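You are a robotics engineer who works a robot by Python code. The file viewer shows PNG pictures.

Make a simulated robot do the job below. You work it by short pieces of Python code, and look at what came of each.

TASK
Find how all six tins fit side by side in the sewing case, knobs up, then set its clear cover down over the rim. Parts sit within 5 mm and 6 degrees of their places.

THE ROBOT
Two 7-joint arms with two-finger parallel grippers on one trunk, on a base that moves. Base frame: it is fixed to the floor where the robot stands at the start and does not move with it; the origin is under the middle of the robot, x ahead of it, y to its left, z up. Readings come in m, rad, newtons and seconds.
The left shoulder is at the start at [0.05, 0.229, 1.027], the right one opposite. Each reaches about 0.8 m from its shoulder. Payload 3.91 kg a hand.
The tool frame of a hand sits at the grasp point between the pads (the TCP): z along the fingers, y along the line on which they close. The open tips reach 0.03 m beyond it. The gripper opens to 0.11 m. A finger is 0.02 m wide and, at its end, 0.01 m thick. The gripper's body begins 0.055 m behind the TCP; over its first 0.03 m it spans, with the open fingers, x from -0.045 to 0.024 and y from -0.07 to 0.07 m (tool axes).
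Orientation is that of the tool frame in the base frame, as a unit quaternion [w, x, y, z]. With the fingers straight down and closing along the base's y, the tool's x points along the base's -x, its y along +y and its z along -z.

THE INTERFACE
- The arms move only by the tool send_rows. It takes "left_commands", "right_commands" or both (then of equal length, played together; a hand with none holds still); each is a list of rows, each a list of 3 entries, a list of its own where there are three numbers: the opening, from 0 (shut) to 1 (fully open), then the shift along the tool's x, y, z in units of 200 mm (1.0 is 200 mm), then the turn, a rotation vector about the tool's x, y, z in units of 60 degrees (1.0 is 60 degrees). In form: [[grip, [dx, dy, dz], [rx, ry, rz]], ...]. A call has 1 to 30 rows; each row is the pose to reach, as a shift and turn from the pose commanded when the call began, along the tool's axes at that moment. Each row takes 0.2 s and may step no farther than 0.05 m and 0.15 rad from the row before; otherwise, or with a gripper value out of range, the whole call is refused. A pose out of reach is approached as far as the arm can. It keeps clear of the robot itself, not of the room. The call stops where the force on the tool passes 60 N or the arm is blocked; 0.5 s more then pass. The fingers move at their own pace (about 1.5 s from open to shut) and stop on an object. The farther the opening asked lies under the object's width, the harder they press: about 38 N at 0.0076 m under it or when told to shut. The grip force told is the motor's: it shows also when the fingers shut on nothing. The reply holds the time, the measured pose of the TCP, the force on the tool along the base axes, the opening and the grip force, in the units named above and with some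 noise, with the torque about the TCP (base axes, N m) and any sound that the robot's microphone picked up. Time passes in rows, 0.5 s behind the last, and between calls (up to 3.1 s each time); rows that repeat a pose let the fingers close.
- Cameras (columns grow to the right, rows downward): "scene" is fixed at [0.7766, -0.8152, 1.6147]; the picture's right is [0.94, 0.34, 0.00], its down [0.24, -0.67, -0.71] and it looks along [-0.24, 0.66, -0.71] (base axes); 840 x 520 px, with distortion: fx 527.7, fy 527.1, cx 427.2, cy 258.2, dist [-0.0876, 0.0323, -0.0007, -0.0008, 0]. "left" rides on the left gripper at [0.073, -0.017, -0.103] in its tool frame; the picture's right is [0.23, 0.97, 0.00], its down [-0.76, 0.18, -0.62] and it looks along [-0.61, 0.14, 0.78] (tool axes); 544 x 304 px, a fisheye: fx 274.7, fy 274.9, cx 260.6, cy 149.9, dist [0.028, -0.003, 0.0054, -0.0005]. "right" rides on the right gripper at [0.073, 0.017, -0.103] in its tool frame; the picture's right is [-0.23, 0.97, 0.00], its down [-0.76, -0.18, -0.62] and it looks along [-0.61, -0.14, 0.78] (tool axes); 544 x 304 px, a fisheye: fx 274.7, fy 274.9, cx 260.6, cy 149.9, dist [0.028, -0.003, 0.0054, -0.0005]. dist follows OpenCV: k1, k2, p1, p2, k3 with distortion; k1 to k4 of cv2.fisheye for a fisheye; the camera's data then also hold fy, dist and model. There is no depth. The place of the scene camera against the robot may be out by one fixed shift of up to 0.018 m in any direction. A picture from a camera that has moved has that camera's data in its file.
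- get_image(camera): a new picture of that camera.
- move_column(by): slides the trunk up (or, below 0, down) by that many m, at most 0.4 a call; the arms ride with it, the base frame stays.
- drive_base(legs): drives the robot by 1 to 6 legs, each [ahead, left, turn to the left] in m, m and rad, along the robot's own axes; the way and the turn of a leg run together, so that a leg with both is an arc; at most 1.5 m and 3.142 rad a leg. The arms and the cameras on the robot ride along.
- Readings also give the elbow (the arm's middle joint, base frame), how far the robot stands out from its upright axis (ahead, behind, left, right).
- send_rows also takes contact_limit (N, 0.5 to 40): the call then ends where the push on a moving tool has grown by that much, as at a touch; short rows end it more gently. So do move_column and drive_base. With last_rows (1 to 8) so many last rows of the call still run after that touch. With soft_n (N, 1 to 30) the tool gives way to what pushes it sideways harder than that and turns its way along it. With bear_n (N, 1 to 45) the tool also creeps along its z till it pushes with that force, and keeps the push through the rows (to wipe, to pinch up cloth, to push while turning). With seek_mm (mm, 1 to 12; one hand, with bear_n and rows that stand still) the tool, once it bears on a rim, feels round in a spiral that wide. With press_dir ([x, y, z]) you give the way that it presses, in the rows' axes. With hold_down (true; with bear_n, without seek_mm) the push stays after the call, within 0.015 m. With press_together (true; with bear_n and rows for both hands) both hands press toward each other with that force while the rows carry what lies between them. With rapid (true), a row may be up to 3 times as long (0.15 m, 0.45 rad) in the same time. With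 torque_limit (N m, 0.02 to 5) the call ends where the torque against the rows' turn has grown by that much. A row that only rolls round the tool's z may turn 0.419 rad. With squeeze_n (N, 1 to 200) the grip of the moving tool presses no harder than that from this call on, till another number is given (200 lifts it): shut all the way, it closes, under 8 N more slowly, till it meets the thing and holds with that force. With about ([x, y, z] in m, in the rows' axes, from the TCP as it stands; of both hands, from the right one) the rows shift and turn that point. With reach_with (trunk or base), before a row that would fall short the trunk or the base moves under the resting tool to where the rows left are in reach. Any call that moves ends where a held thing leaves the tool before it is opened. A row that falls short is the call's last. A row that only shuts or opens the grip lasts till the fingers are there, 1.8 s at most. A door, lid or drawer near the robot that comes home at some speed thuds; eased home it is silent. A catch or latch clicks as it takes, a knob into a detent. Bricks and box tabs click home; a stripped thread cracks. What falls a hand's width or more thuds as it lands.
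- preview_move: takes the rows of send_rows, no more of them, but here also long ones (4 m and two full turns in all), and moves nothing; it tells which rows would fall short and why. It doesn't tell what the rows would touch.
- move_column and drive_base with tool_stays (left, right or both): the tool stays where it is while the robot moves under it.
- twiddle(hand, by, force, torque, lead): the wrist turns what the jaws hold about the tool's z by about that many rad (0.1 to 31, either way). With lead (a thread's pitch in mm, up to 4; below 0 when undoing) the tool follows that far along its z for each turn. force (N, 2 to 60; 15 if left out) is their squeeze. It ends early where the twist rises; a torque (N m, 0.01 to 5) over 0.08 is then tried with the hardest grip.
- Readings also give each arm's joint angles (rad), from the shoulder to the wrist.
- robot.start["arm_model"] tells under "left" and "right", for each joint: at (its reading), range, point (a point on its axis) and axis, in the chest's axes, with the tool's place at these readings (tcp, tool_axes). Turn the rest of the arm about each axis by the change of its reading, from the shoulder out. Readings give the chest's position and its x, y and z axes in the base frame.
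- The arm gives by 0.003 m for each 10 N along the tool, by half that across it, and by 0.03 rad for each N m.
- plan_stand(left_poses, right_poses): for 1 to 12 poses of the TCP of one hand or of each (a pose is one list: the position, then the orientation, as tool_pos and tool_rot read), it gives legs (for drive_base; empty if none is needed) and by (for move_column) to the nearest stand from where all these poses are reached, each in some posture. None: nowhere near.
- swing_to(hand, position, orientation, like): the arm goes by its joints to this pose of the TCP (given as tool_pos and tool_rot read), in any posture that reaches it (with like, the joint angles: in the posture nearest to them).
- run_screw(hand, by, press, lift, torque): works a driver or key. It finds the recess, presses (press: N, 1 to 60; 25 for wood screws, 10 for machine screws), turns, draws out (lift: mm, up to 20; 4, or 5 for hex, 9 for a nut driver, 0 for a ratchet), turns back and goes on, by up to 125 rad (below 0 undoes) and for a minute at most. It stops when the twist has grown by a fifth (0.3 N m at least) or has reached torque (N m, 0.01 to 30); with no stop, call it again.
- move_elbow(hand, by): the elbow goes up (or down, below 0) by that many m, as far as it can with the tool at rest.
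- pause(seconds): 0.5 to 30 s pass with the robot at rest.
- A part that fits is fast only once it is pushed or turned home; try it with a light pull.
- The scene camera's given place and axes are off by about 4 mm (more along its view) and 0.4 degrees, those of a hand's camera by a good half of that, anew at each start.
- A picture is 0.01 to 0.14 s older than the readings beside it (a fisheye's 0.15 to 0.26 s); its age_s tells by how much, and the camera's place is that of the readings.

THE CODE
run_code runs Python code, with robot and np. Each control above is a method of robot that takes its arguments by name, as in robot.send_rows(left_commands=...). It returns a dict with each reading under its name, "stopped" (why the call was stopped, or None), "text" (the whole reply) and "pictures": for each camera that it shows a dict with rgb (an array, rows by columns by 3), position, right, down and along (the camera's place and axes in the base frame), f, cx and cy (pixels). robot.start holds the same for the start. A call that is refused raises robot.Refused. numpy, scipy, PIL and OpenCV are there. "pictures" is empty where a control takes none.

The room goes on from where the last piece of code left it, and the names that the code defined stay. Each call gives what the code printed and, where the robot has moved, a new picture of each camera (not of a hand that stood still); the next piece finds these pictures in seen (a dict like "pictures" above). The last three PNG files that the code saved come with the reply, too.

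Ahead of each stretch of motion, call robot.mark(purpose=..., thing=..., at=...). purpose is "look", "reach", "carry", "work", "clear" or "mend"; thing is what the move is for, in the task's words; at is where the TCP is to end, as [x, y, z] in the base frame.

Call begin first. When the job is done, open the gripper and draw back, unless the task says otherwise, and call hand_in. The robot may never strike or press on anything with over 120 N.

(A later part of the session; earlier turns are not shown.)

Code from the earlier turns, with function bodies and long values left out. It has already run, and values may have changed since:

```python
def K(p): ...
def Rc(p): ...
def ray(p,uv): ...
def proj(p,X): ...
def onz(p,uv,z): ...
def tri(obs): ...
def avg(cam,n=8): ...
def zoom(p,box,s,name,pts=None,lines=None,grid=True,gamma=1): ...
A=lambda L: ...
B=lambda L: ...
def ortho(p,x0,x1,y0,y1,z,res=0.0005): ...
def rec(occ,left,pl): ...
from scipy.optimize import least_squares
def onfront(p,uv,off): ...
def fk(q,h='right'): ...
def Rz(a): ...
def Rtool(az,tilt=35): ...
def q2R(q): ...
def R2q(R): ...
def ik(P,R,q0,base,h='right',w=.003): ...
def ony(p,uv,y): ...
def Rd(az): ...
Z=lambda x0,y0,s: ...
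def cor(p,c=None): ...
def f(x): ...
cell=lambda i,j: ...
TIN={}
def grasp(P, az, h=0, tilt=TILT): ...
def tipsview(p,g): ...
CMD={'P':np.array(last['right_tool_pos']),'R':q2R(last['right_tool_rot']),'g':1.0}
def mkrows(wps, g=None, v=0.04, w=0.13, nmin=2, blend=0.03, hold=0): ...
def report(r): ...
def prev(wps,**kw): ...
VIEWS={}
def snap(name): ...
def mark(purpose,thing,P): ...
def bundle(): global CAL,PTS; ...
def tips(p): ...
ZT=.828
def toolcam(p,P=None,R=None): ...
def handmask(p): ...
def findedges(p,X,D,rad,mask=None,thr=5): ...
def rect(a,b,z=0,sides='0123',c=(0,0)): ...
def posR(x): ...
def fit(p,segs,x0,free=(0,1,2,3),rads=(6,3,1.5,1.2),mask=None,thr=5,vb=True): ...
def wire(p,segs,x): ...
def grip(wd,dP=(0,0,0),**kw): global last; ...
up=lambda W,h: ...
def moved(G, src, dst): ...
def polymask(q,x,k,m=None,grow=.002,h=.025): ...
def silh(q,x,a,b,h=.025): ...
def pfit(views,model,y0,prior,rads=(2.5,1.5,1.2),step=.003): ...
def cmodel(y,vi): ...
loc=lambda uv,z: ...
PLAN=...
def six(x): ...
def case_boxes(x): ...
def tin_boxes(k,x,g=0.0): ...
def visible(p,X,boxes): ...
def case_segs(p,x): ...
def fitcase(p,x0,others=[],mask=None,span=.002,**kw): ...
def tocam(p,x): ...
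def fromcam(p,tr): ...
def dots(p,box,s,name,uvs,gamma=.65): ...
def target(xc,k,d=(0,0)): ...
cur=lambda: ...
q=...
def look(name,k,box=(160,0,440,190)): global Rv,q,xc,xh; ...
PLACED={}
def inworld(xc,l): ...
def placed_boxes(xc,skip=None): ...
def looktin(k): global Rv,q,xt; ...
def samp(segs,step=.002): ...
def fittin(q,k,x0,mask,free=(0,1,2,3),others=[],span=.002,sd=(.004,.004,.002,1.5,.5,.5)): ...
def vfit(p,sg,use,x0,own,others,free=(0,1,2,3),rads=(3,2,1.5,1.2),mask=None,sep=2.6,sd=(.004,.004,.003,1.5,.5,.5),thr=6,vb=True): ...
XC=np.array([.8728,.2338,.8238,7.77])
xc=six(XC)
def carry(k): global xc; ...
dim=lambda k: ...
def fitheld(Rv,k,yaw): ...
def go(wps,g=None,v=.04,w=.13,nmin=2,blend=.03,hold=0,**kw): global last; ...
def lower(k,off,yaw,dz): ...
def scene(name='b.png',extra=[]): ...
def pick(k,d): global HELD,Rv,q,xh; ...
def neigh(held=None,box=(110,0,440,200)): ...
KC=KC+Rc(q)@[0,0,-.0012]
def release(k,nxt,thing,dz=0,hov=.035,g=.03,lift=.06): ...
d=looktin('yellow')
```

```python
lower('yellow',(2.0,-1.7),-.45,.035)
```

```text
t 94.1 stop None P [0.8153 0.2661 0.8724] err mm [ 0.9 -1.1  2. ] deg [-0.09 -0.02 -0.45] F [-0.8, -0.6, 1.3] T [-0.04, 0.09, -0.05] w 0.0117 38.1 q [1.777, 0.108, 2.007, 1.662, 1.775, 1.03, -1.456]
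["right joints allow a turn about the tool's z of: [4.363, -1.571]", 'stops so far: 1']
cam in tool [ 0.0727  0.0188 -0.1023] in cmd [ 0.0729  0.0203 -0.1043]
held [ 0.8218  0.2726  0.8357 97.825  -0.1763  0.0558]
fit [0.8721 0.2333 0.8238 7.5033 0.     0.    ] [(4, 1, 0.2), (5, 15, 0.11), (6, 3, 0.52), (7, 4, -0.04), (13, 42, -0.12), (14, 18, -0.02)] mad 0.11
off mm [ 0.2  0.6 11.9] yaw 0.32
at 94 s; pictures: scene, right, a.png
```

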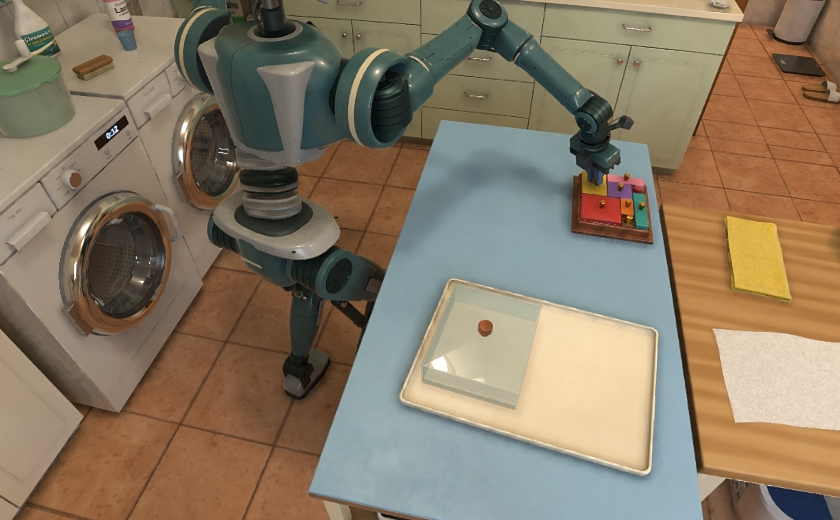

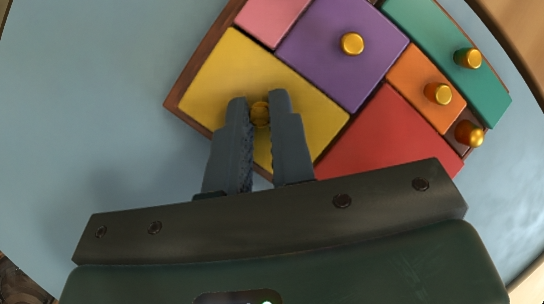

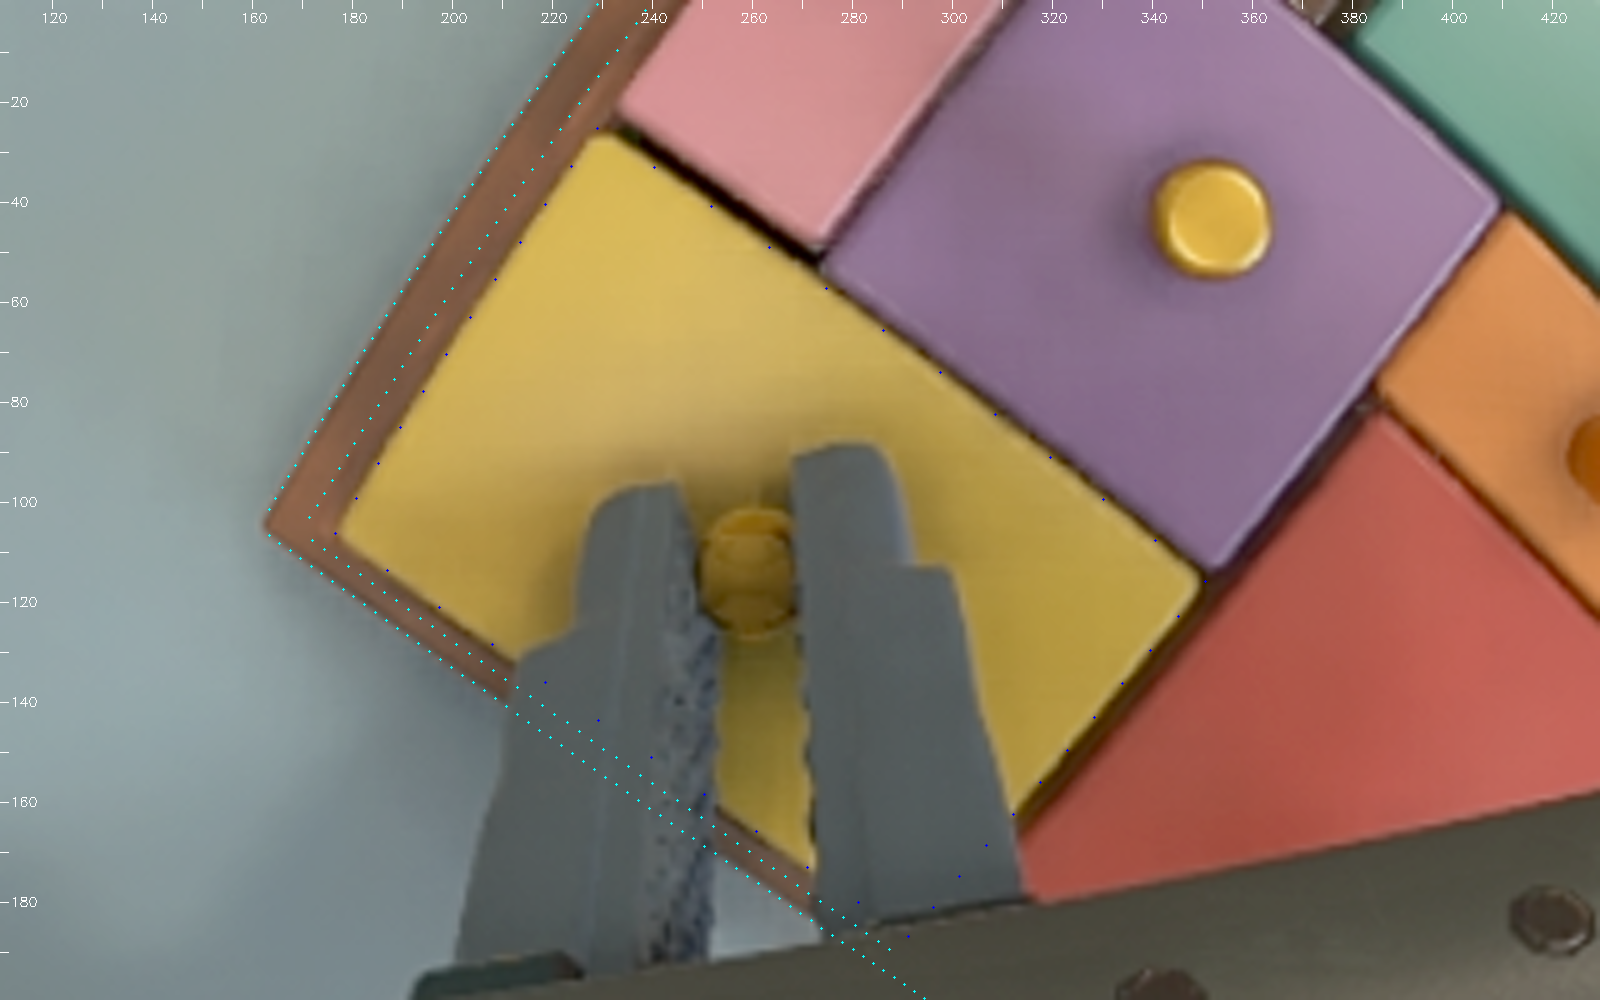

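```python
PLACED['yellow']=np.array([-.045,.0453,.012,90])
Sc=avg('scene');Sc['cam']='scene'
zoom(VIEWS['orange_hover'],(330,0,544,250),5,'a.png',gamma=1.3)
zoom(VIEWS['yellow_hover'],(420,100,544,290),6,'b.png',gamma=1)
zoom(Sc,(410,275,555,420),8,'c.png',gamma=1.3)
```

```text
at 94 s; pictures: a.png, b.png, c.png
```

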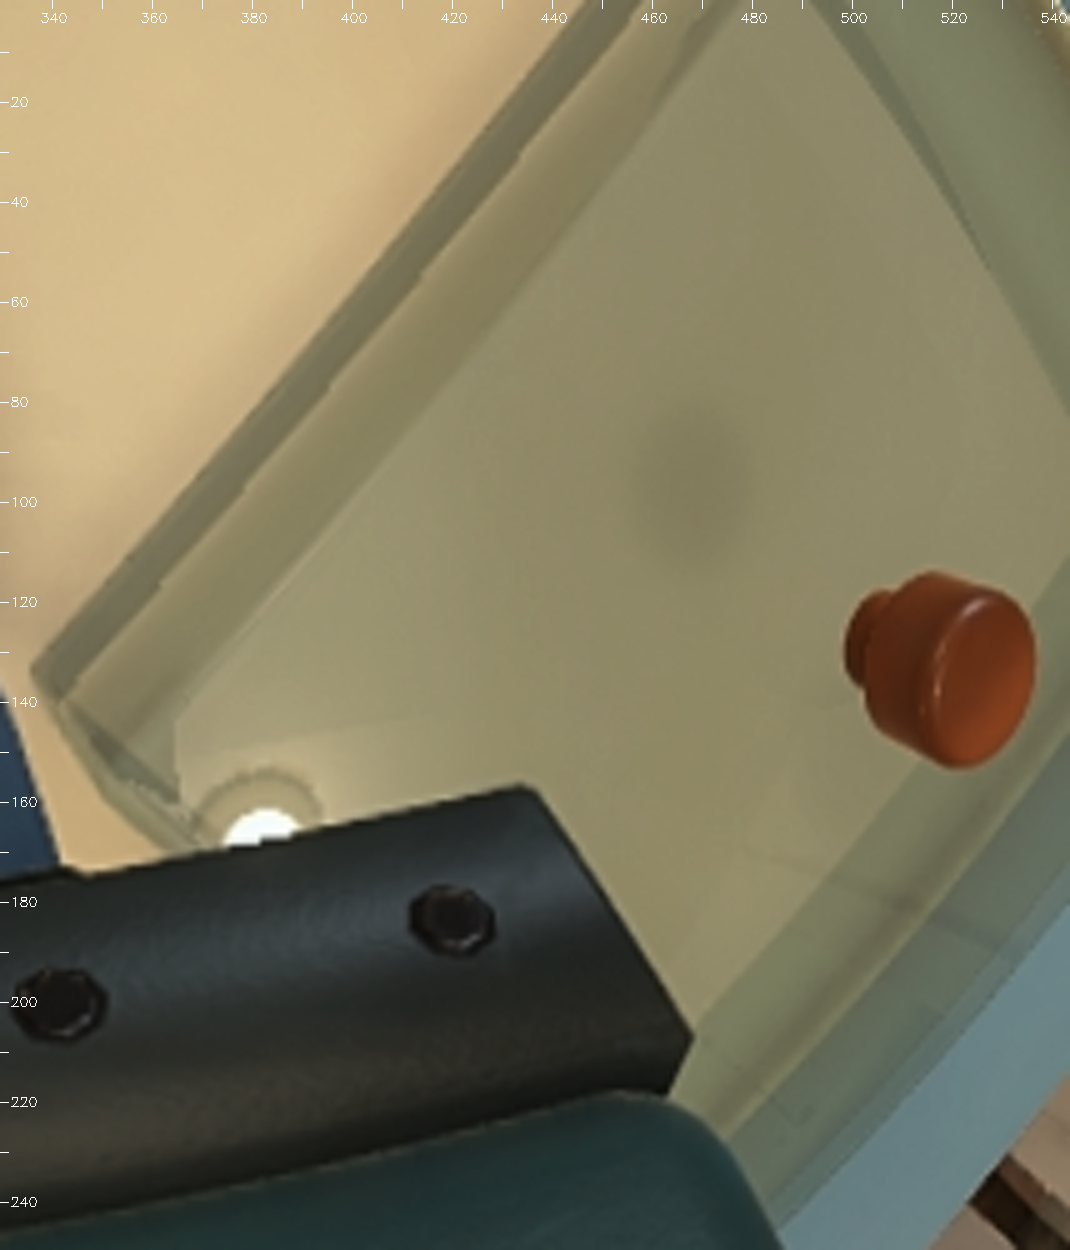

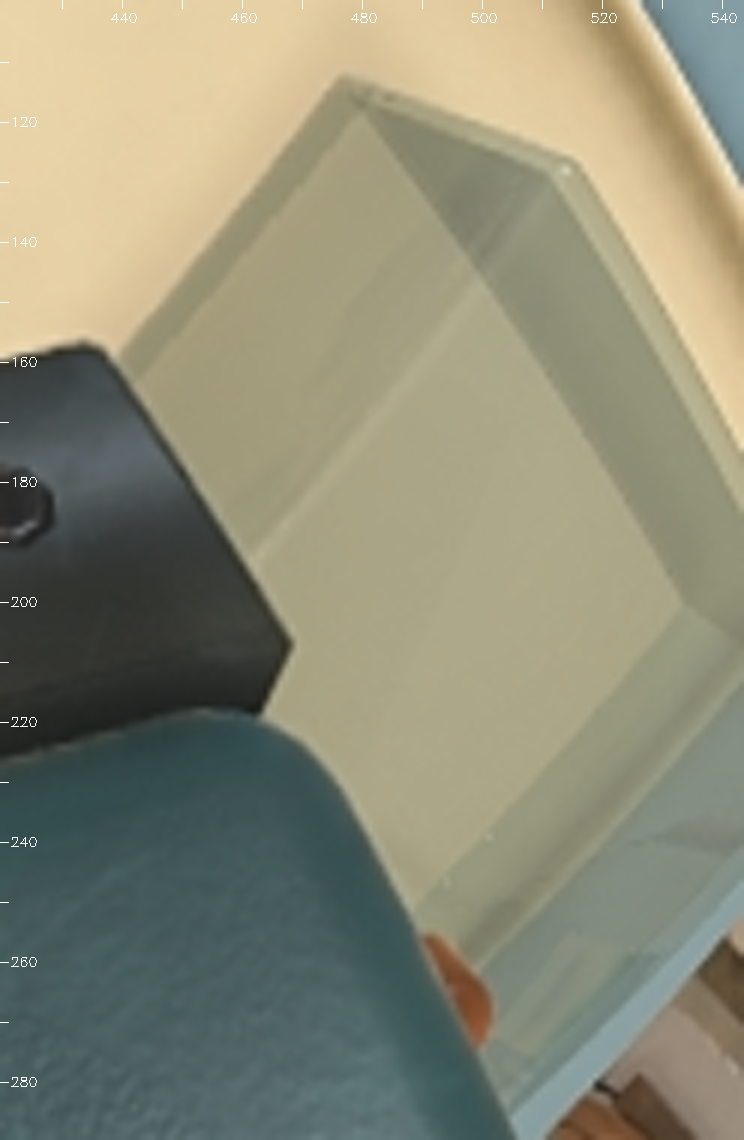

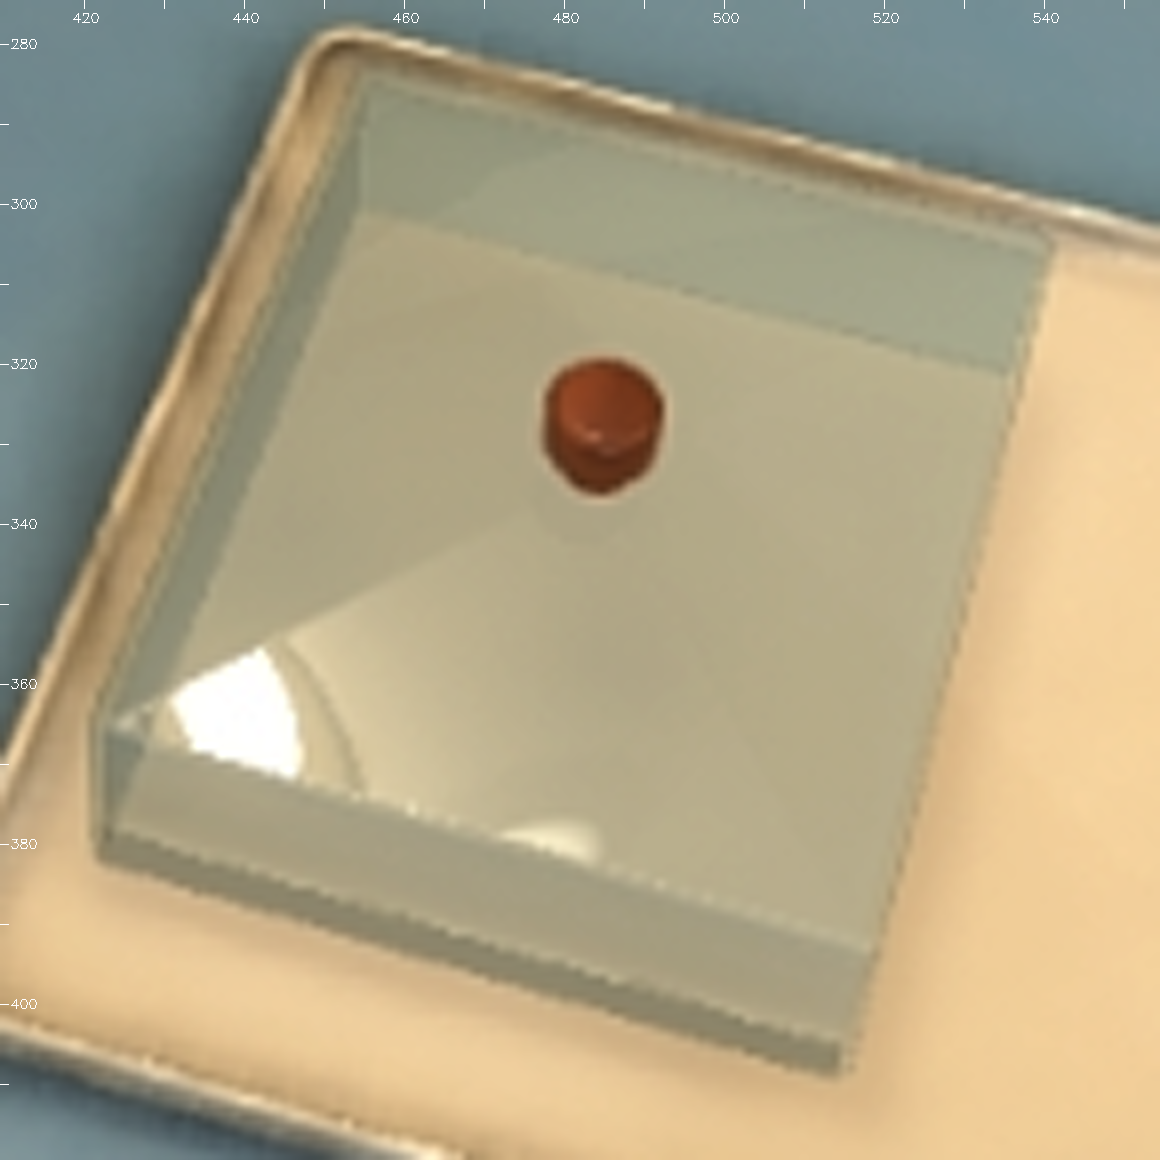

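```python
oa=Z(330,0,5);yb=Z(420,100,6);sc=Z(410,275,8)
Vo=cor(VIEWS['orange_hover']);Vy=cor(VIEWS['yellow_hover']);Vs=cor(Sc)
obs=[(2,(-1,1,1),sc(364,70)),(2,(1,1,1),sc(1058,236)),(2,(1,-1,1),sc(878,953)),(2,(-1,-1,1),sc(88,722)),(2,(1,-1,0),sc(850,1082)),(2,(-1,-1,0),sc(93,858)),
(0,(1,1,0),oa(28,668)),(0,(1,1,1),oa(104,797)),(1,(1,-1,0),yb(341,74)),(1,(1,-1,1),yb(578,160))]
kobs=[(2,sc(606,402)),(0,oa(985,678))]
def f(y):
    V=[dict(v,position=v['position']+y[8+3*i:11+3*i]) for i,v in enumerate([Vo,Vy,Vs])]
    o=[(proj(V[i],y[:3]+Rz(y[3])@(np.array(c)*[y[4]/2,y[5]/2,y[6]]))[0]-uv)/.5 for i,c,uv in obs]
    o+=[(proj(V[i],y[:3]+[0,0,y[7]])[0]-uv)/.7 for i,uv in kobs]
    return np.r_[np.concatenate(o),y[8:]/.0015]
r=least_squares(f,np.r_[.693,-.269,.8,1,.172,.202,.052,.078,np.zeros(9)]);print(r.x,r.cost);YV=r.x
def circ(c,r_): a=np.linspace(0,6.283,30);return c+np.c_[r_*np.cos(a),r_*np.sin(a),0*a]
V=dict(Vo,position=Vo['position']+YV[8:11]);top=YV[:3]+[0,0,YV[7]]
zoom(Vo,(485,105,544,165),12,'a.png',lines=[proj(V,circ(top,.0135)),proj(V,circ(top-[0,0,.014],.0135)),proj(V,circ(YV[:3]+[0,0,YV[6]],.008))])
```

```text
[ 0.6927 -0.2681  0.801   1.1953  0.1691  0.1973  0.0552  0.0759  0.      0.0002 -0.001   0.0001 -0.0004  0.0008 -0.0002  0.0002  0.0001] 13.59164237402681
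at 94 s; pictures: a.png
```

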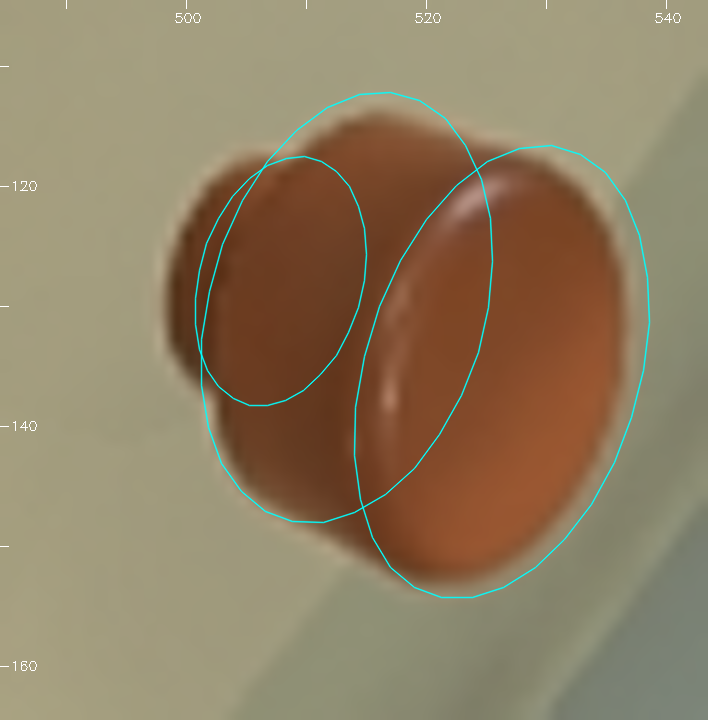

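```python
ZV=.8565
release('yellow',grasp(np.r_[YV[:2]+[0,.001],ZV+.001],-40),'clear cover',hov=.04,g=.045,lift=.075)
Rv=snap('cover_hover');q=cor(Rv)
VD=dict(a=.1691,b=.198,h=.055)
xv=np.array([*YV[:2],ZV,YV[3]])
dots(Rv,(60,0,480,220),4,'a.png',[np.concatenate(wire(q,rect(VD['a'],VD['b'])+rect(VD['a'],VD['b'],-VD['h']),xv)),proj(q,circ(xv[:3]+[0,0,.02],.0125))],gamma=1)
S=scene()
```

```text
t 94.7 stop None P [0.8158 0.2662 0.8721] err mm [ 1.4 -1.   1.7] deg [-0.09 -0.02 -0.45] F [0.6, -1.9, 2.7] T [-0.03, -0.01, 0.01] w 0.0201 0.1 q [1.777, 0.11, 2.007, 1.662, 1.777, 1.03, -1.457]
["right joints allow a turn about the tool's z of: [4.363, -1.571]", 'stops so far: 1']
every row is in reach
t 98.9 stop None P [ 0.6862 -0.2621  0.9302] err mm [-1.   0.4 -2. ] deg [ 0.37 -0.24 -0.18] F [0.1, 0.3, 0.3] T [-0.02, -0.01, 0.03] w 0.0435 0.1 q [2.147, 1.012, 1.3, 2.238, 1.838, 1.108, -1.323]
["right joints allow a turn about the tool's z of: [4.363, -1.745]", 'stops so far: 1']
cam in tool [ 0.0733  0.0179 -0.1035] in cmd [ 0.0717  0.0193 -0.1018]
at 99 s; pictures: scene, right, a.png, b.png
```

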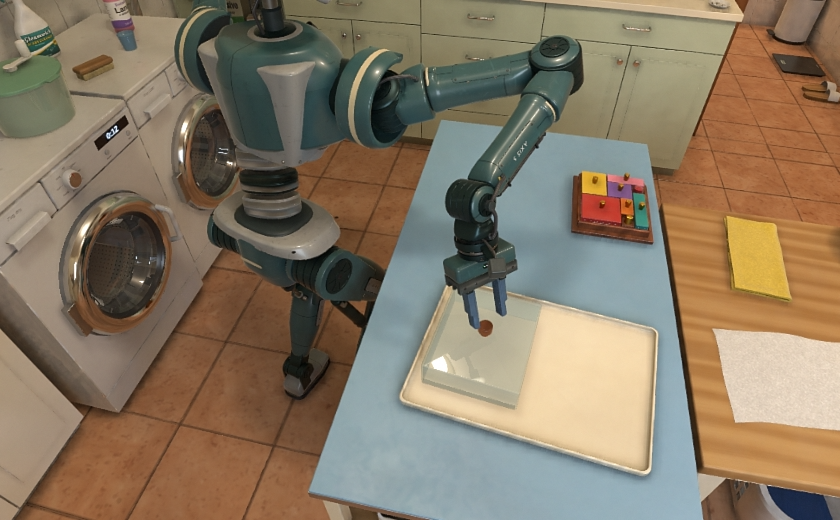

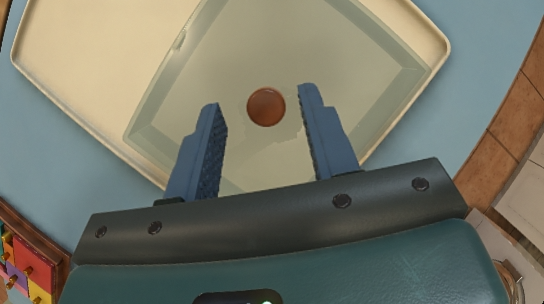

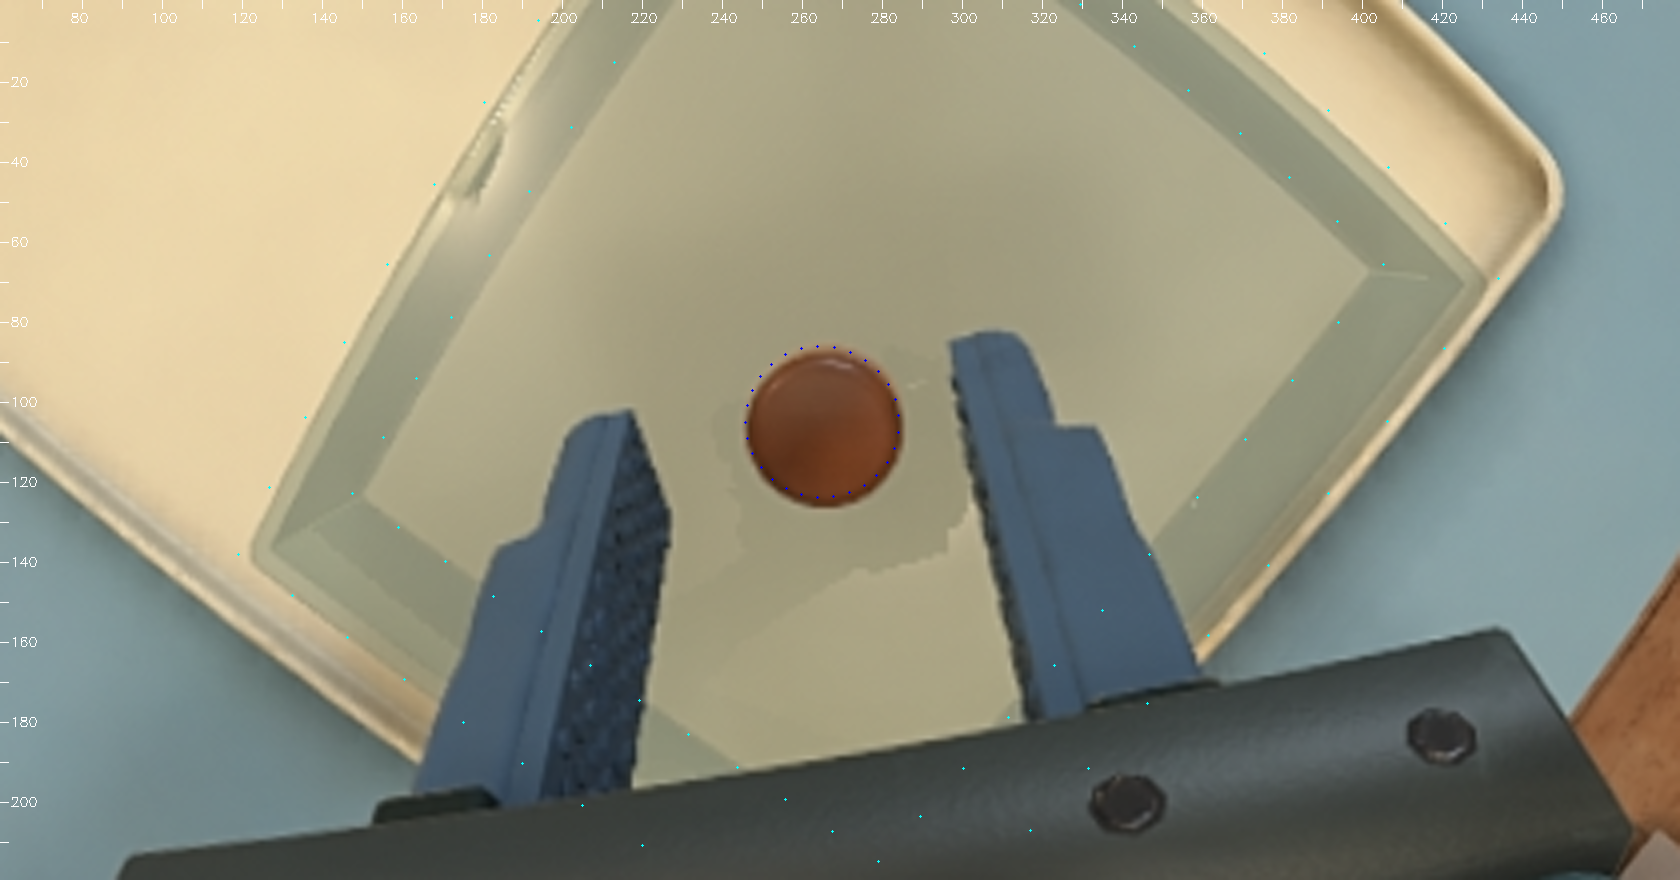

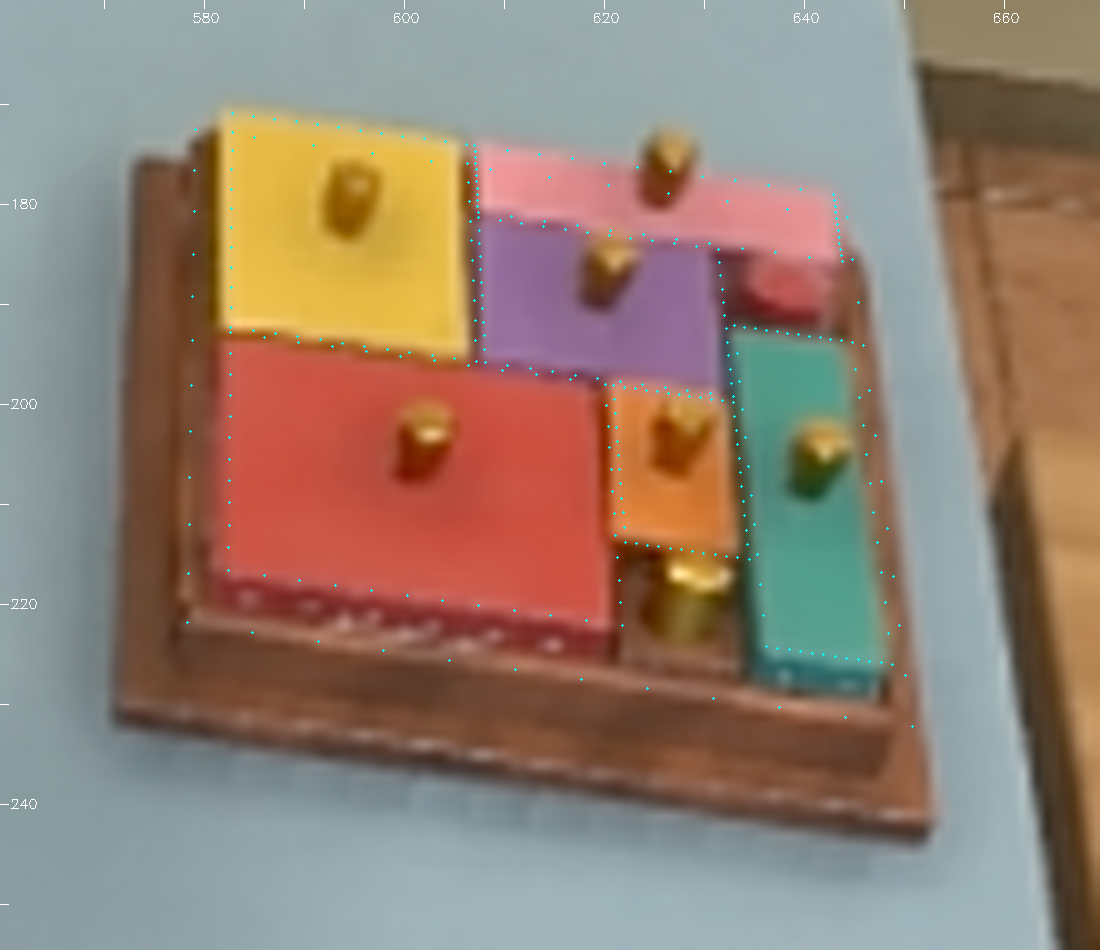

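```python
def vmodel(y,vi):
    a,w,h=y[6:9];b=a+.03
    return [(posR(y)@s+y[:3],posR(y)@e+y[:3]) for s,e in rect(a,b)+rect(a-2*w,b-2*w,-h)]
yv=pfit([(q,handmask(Rv))],vmodel,np.r_[.692,-.2675,.8535,1.1,0,0,.170,.003,.053],[.004,.004,.004,1,.3,.3,.0002,.001,.002],rads=(3.5,2,1.5,1.2));print(yv)
kp=onz(q,[(265.4,106.2)],.876)[0];print(kp)
zoom(Rv,(60,0,480,220),4,'a.png',lines=[proj(q,np.linspace(a,b,14)) for a,b in vmodel(yv,0)])
d=np.r_[kp[:2],.856]-(q['position']+Rc(q).T@(KC-[.0005,0,0]));print(d)
if np.linalg.norm(d[:2])<.005 and np.linalg.norm(kp[:2]-yv[:2])<.002:
    W=(CMD['P']+d,CMD['R']);mark('reach','clear cover',W[0])
    go([(W[0]+[0,0,.024],W[1]),W],v=.018,blend=.008);grip(0,squeeze_n=200)
    Rv=snap('cover_grip');q=cor(Rv)
    yv=pfit([(q,handmask(Rv))],vmodel,yv,[.004,.004,.004,1,.3,.3,.0002,.001,.002],rads=(4,2,1.5,1.2));print(yv)
    zoom(Rv,(60,0,480,220),4,'b.png',lines=[proj(q,np.linspace(a,b,14)) for a,b in vmodel(yv,0)])
```

```text
[(0, 44, 0.06), (1, 12, -0.03), (2, 25, -0.04), (3, 25, -0.05), (4, 47, -0.05), (5, 7, 0.08), (6, 22, 0.09), (7, 30, -0.03)] 0.06
[ 0.6916 -0.2671  0.8534  1.048   0.0393 -0.2449  0.17    0.0025  0.053 ]
[ 0.6921 -0.2677  0.876 ]
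[-0.0009  0.0001 -0.0387]
t 100.2 stop None P [ 0.6847 -0.2611  0.8928] err mm [-1.6  1.2 -0.7] deg [ 0.37 -0.24 -0.18] F [0.6, 0.1, -0.6] T [-0.02, 0.0, 0.02] w 0.0435 0.1 q [2.173, 1.07, 1.405, 2.222, 1.957, 1.026, -1.405]
["right joints allow a turn about the tool's z of: [4.538, -1.571]", 'stops so far: 1']
t 101.0 stop None P [ 0.6849 -0.2609  0.8929] err mm [-1.4  1.4 -0.6] deg [ 0.35 -0.23 -0.07] F [-0.7, -0.2, -0.9] T [0.03, -0.02, 0.08] w 0.0249 38.8 q [2.173, 1.072, 1.405, 2.222, 1.957, 1.028, -1.407]
["right joints allow a turn about the tool's z of: [4.538, -1.571]", 'stops so far: 1']
cam in tool [ 0.0751  0.0178 -0.1031] in cmd [ 0.073   0.0186 -0.1031]
[(0, 41, -0.02), (1, 15, -0.12), (2, 9, 1.5), (3, 21, -0.01), (4, 45, 0.01), (5, 16, 0.01), (6, 31, -0.03), (7, 26, -0.0)] 0.08
[ 0.6919 -0.2673  0.8553  1.1185  0.1286 -0.204   0.17    0.0023  0.0533]
at 101 s; pictures: scene, right, a.png, b.png
```

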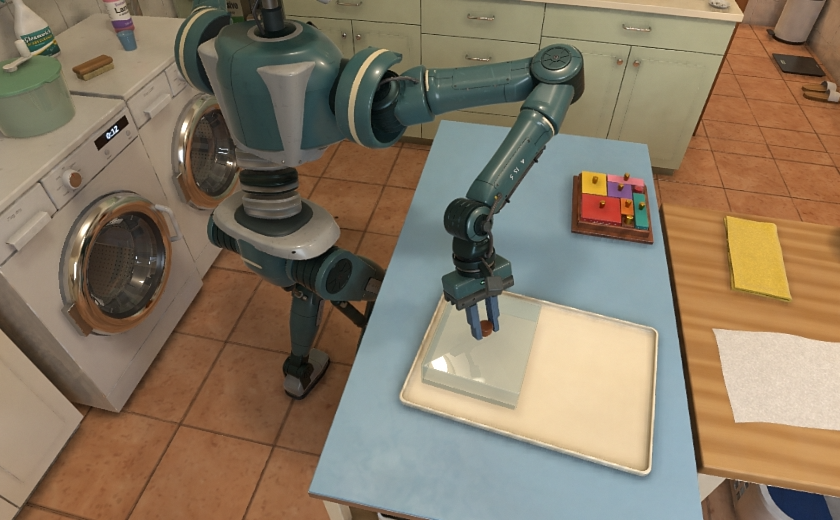

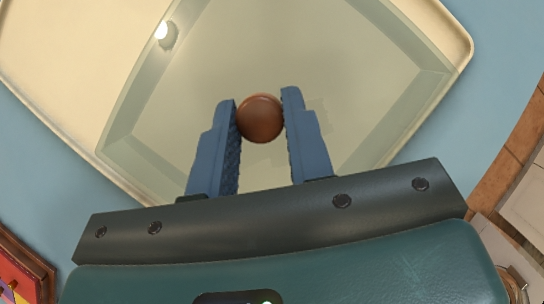

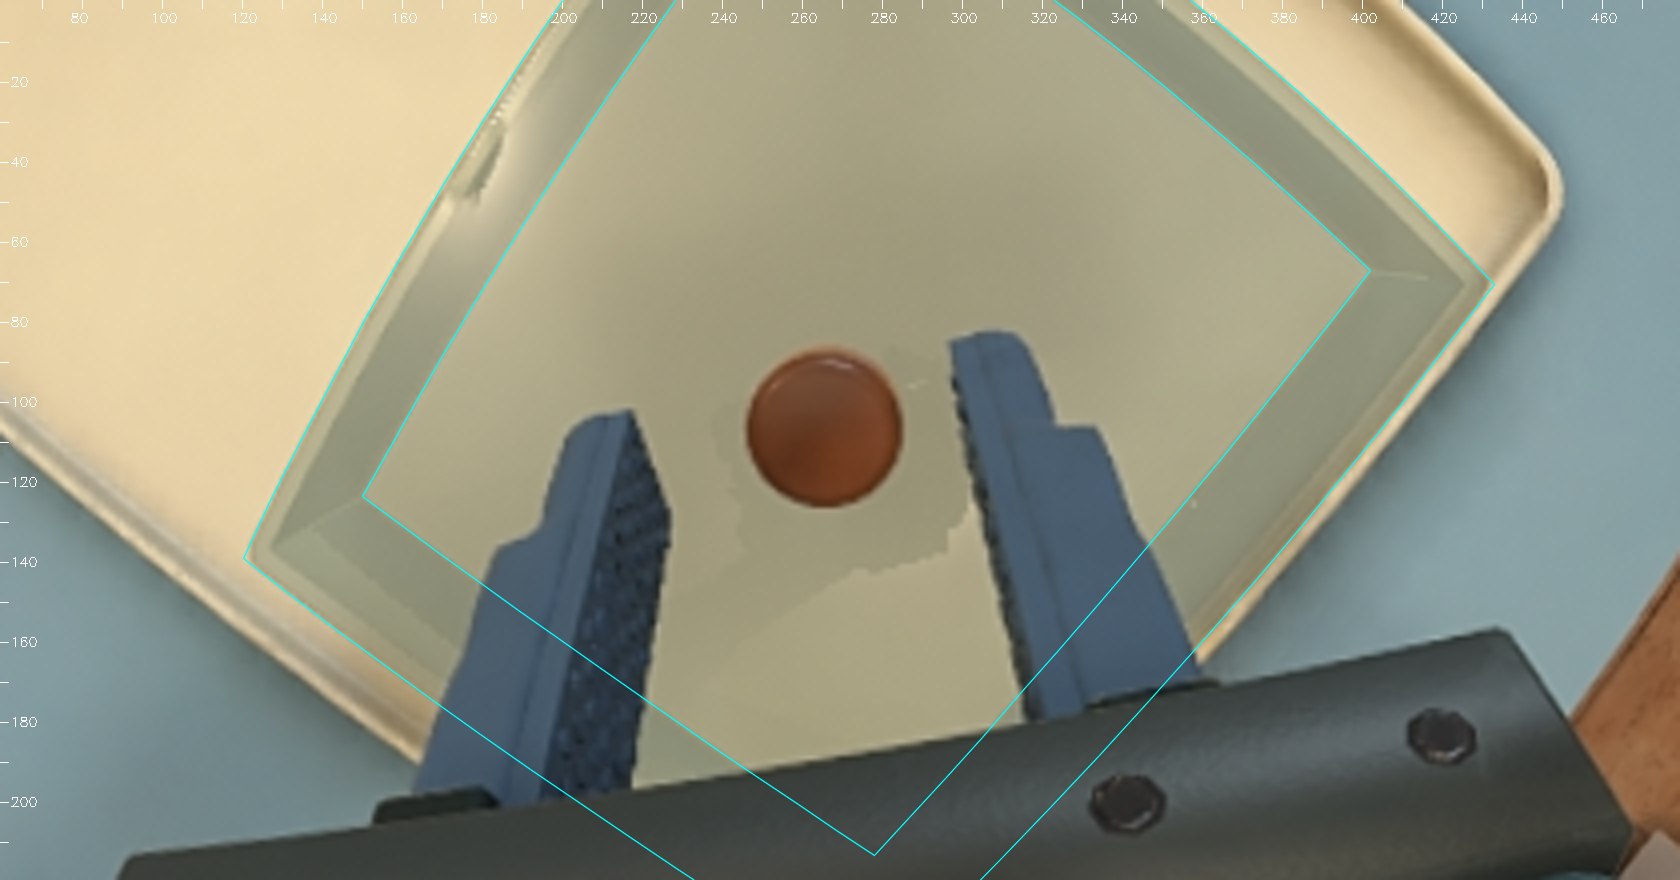

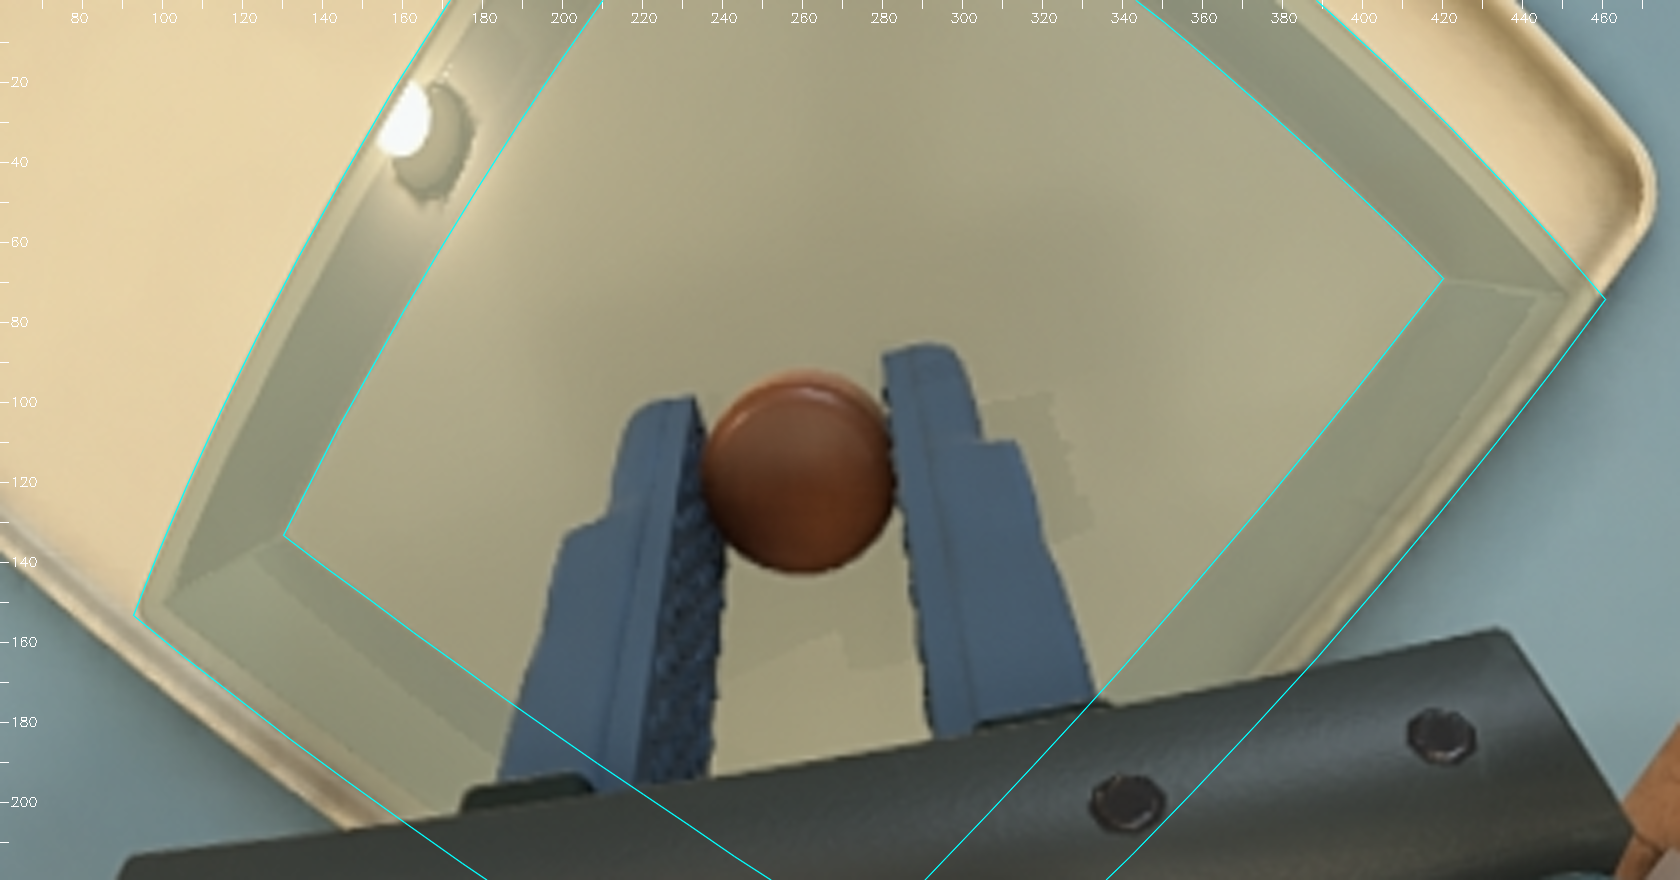

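```python
HELD=tocam(q,yv[:6])
G=cur();W=moved(G,yv[[0,1,3]],[XC[0]-.0025,XC[1]+.0005,7.75]);W=up(W,.004)
path=[up(G,.075),up(W,.085),up(W,.029)]
pv=robot.preview_move(right_commands=mkrows(path,v=.032)[0])['text'];print(pv)
def lookcov(name):
    global Rv,q,yv,xc
    Rv=snap(name);q=cor(Rv);m=handmask(Rv);x0=fromcam(q,HELD);print('pred',x0)
    yv=pfit([(q,m)],vmodel,np.r_[x0,.17,.0024,.0532],[.001,.001,.001,.5,.7,.7,.0001,.0002,.0003],rads=(1.8,1.5,1.2));print(yv)
    Ls=[]
    def tm(y,vi):
        o=[]
        for k,l in PLACED.items():
            x=inworld(y,l);o+=[(Rz(x[3])@s+x[:3],Rz(x[3])@e+x[:3]) for s,e in rect(*dim(k))]
        return o
    zoom(Rv,(70,0,480,210),4,'a.png',gamma=.7)
    zoom(Rv,(70,0,480,210),4,'b.png',lines=[proj(q,np.linspace(a,b,14)) for a,b in vmodel(yv,0)],gamma=.7)
if pv.startswith('every'):
    mark('carry','clear cover',W[0]);go(path,v=.032,blend=.02);lookcov('cover_over')
    S=avg('scene');zoom(S,(555,140,675,255),9,'c.png',gamma=.8)
```

```text
every row is in reach
t 106.1 stop None P [0.8641 0.236  0.928 ] err mm [-0.  -2.6  1.5] deg [ 0.34 -0.21 -0.34] F [-0.3, 0.9, -2.2] T [0.0, 0.04, 0.04] w 0.0249 38.2 q [1.627, 0.086, 1.702, 1.403, 1.318, 1.143, 0.553]
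["right joints allow a turn about the tool's z of: [2.443, -4.363]", 'stops so far: 1']
cam in tool [ 0.0736  0.017  -0.1021] in cmd [ 0.0753  0.0201 -0.103 ]
pred [ 0.871   0.2318  0.8891  7.452   0.1449 -0.0583]
[(0, 36, 0.16), (1, 14, 0.12), (2, 21, -0.05), (3, 21, -0.19), (4, 44, -0.16), (5, 1, 0.46), (6, 4, -0.36), (7, 26, 0.43)] 0.17
[ 0.8706  0.2314  0.8891  7.2927  0.4627 -0.3703  0.17    0.0024  0.0532]
at 106 s; pictures: scene, right, a.png, b.png, c.png
```

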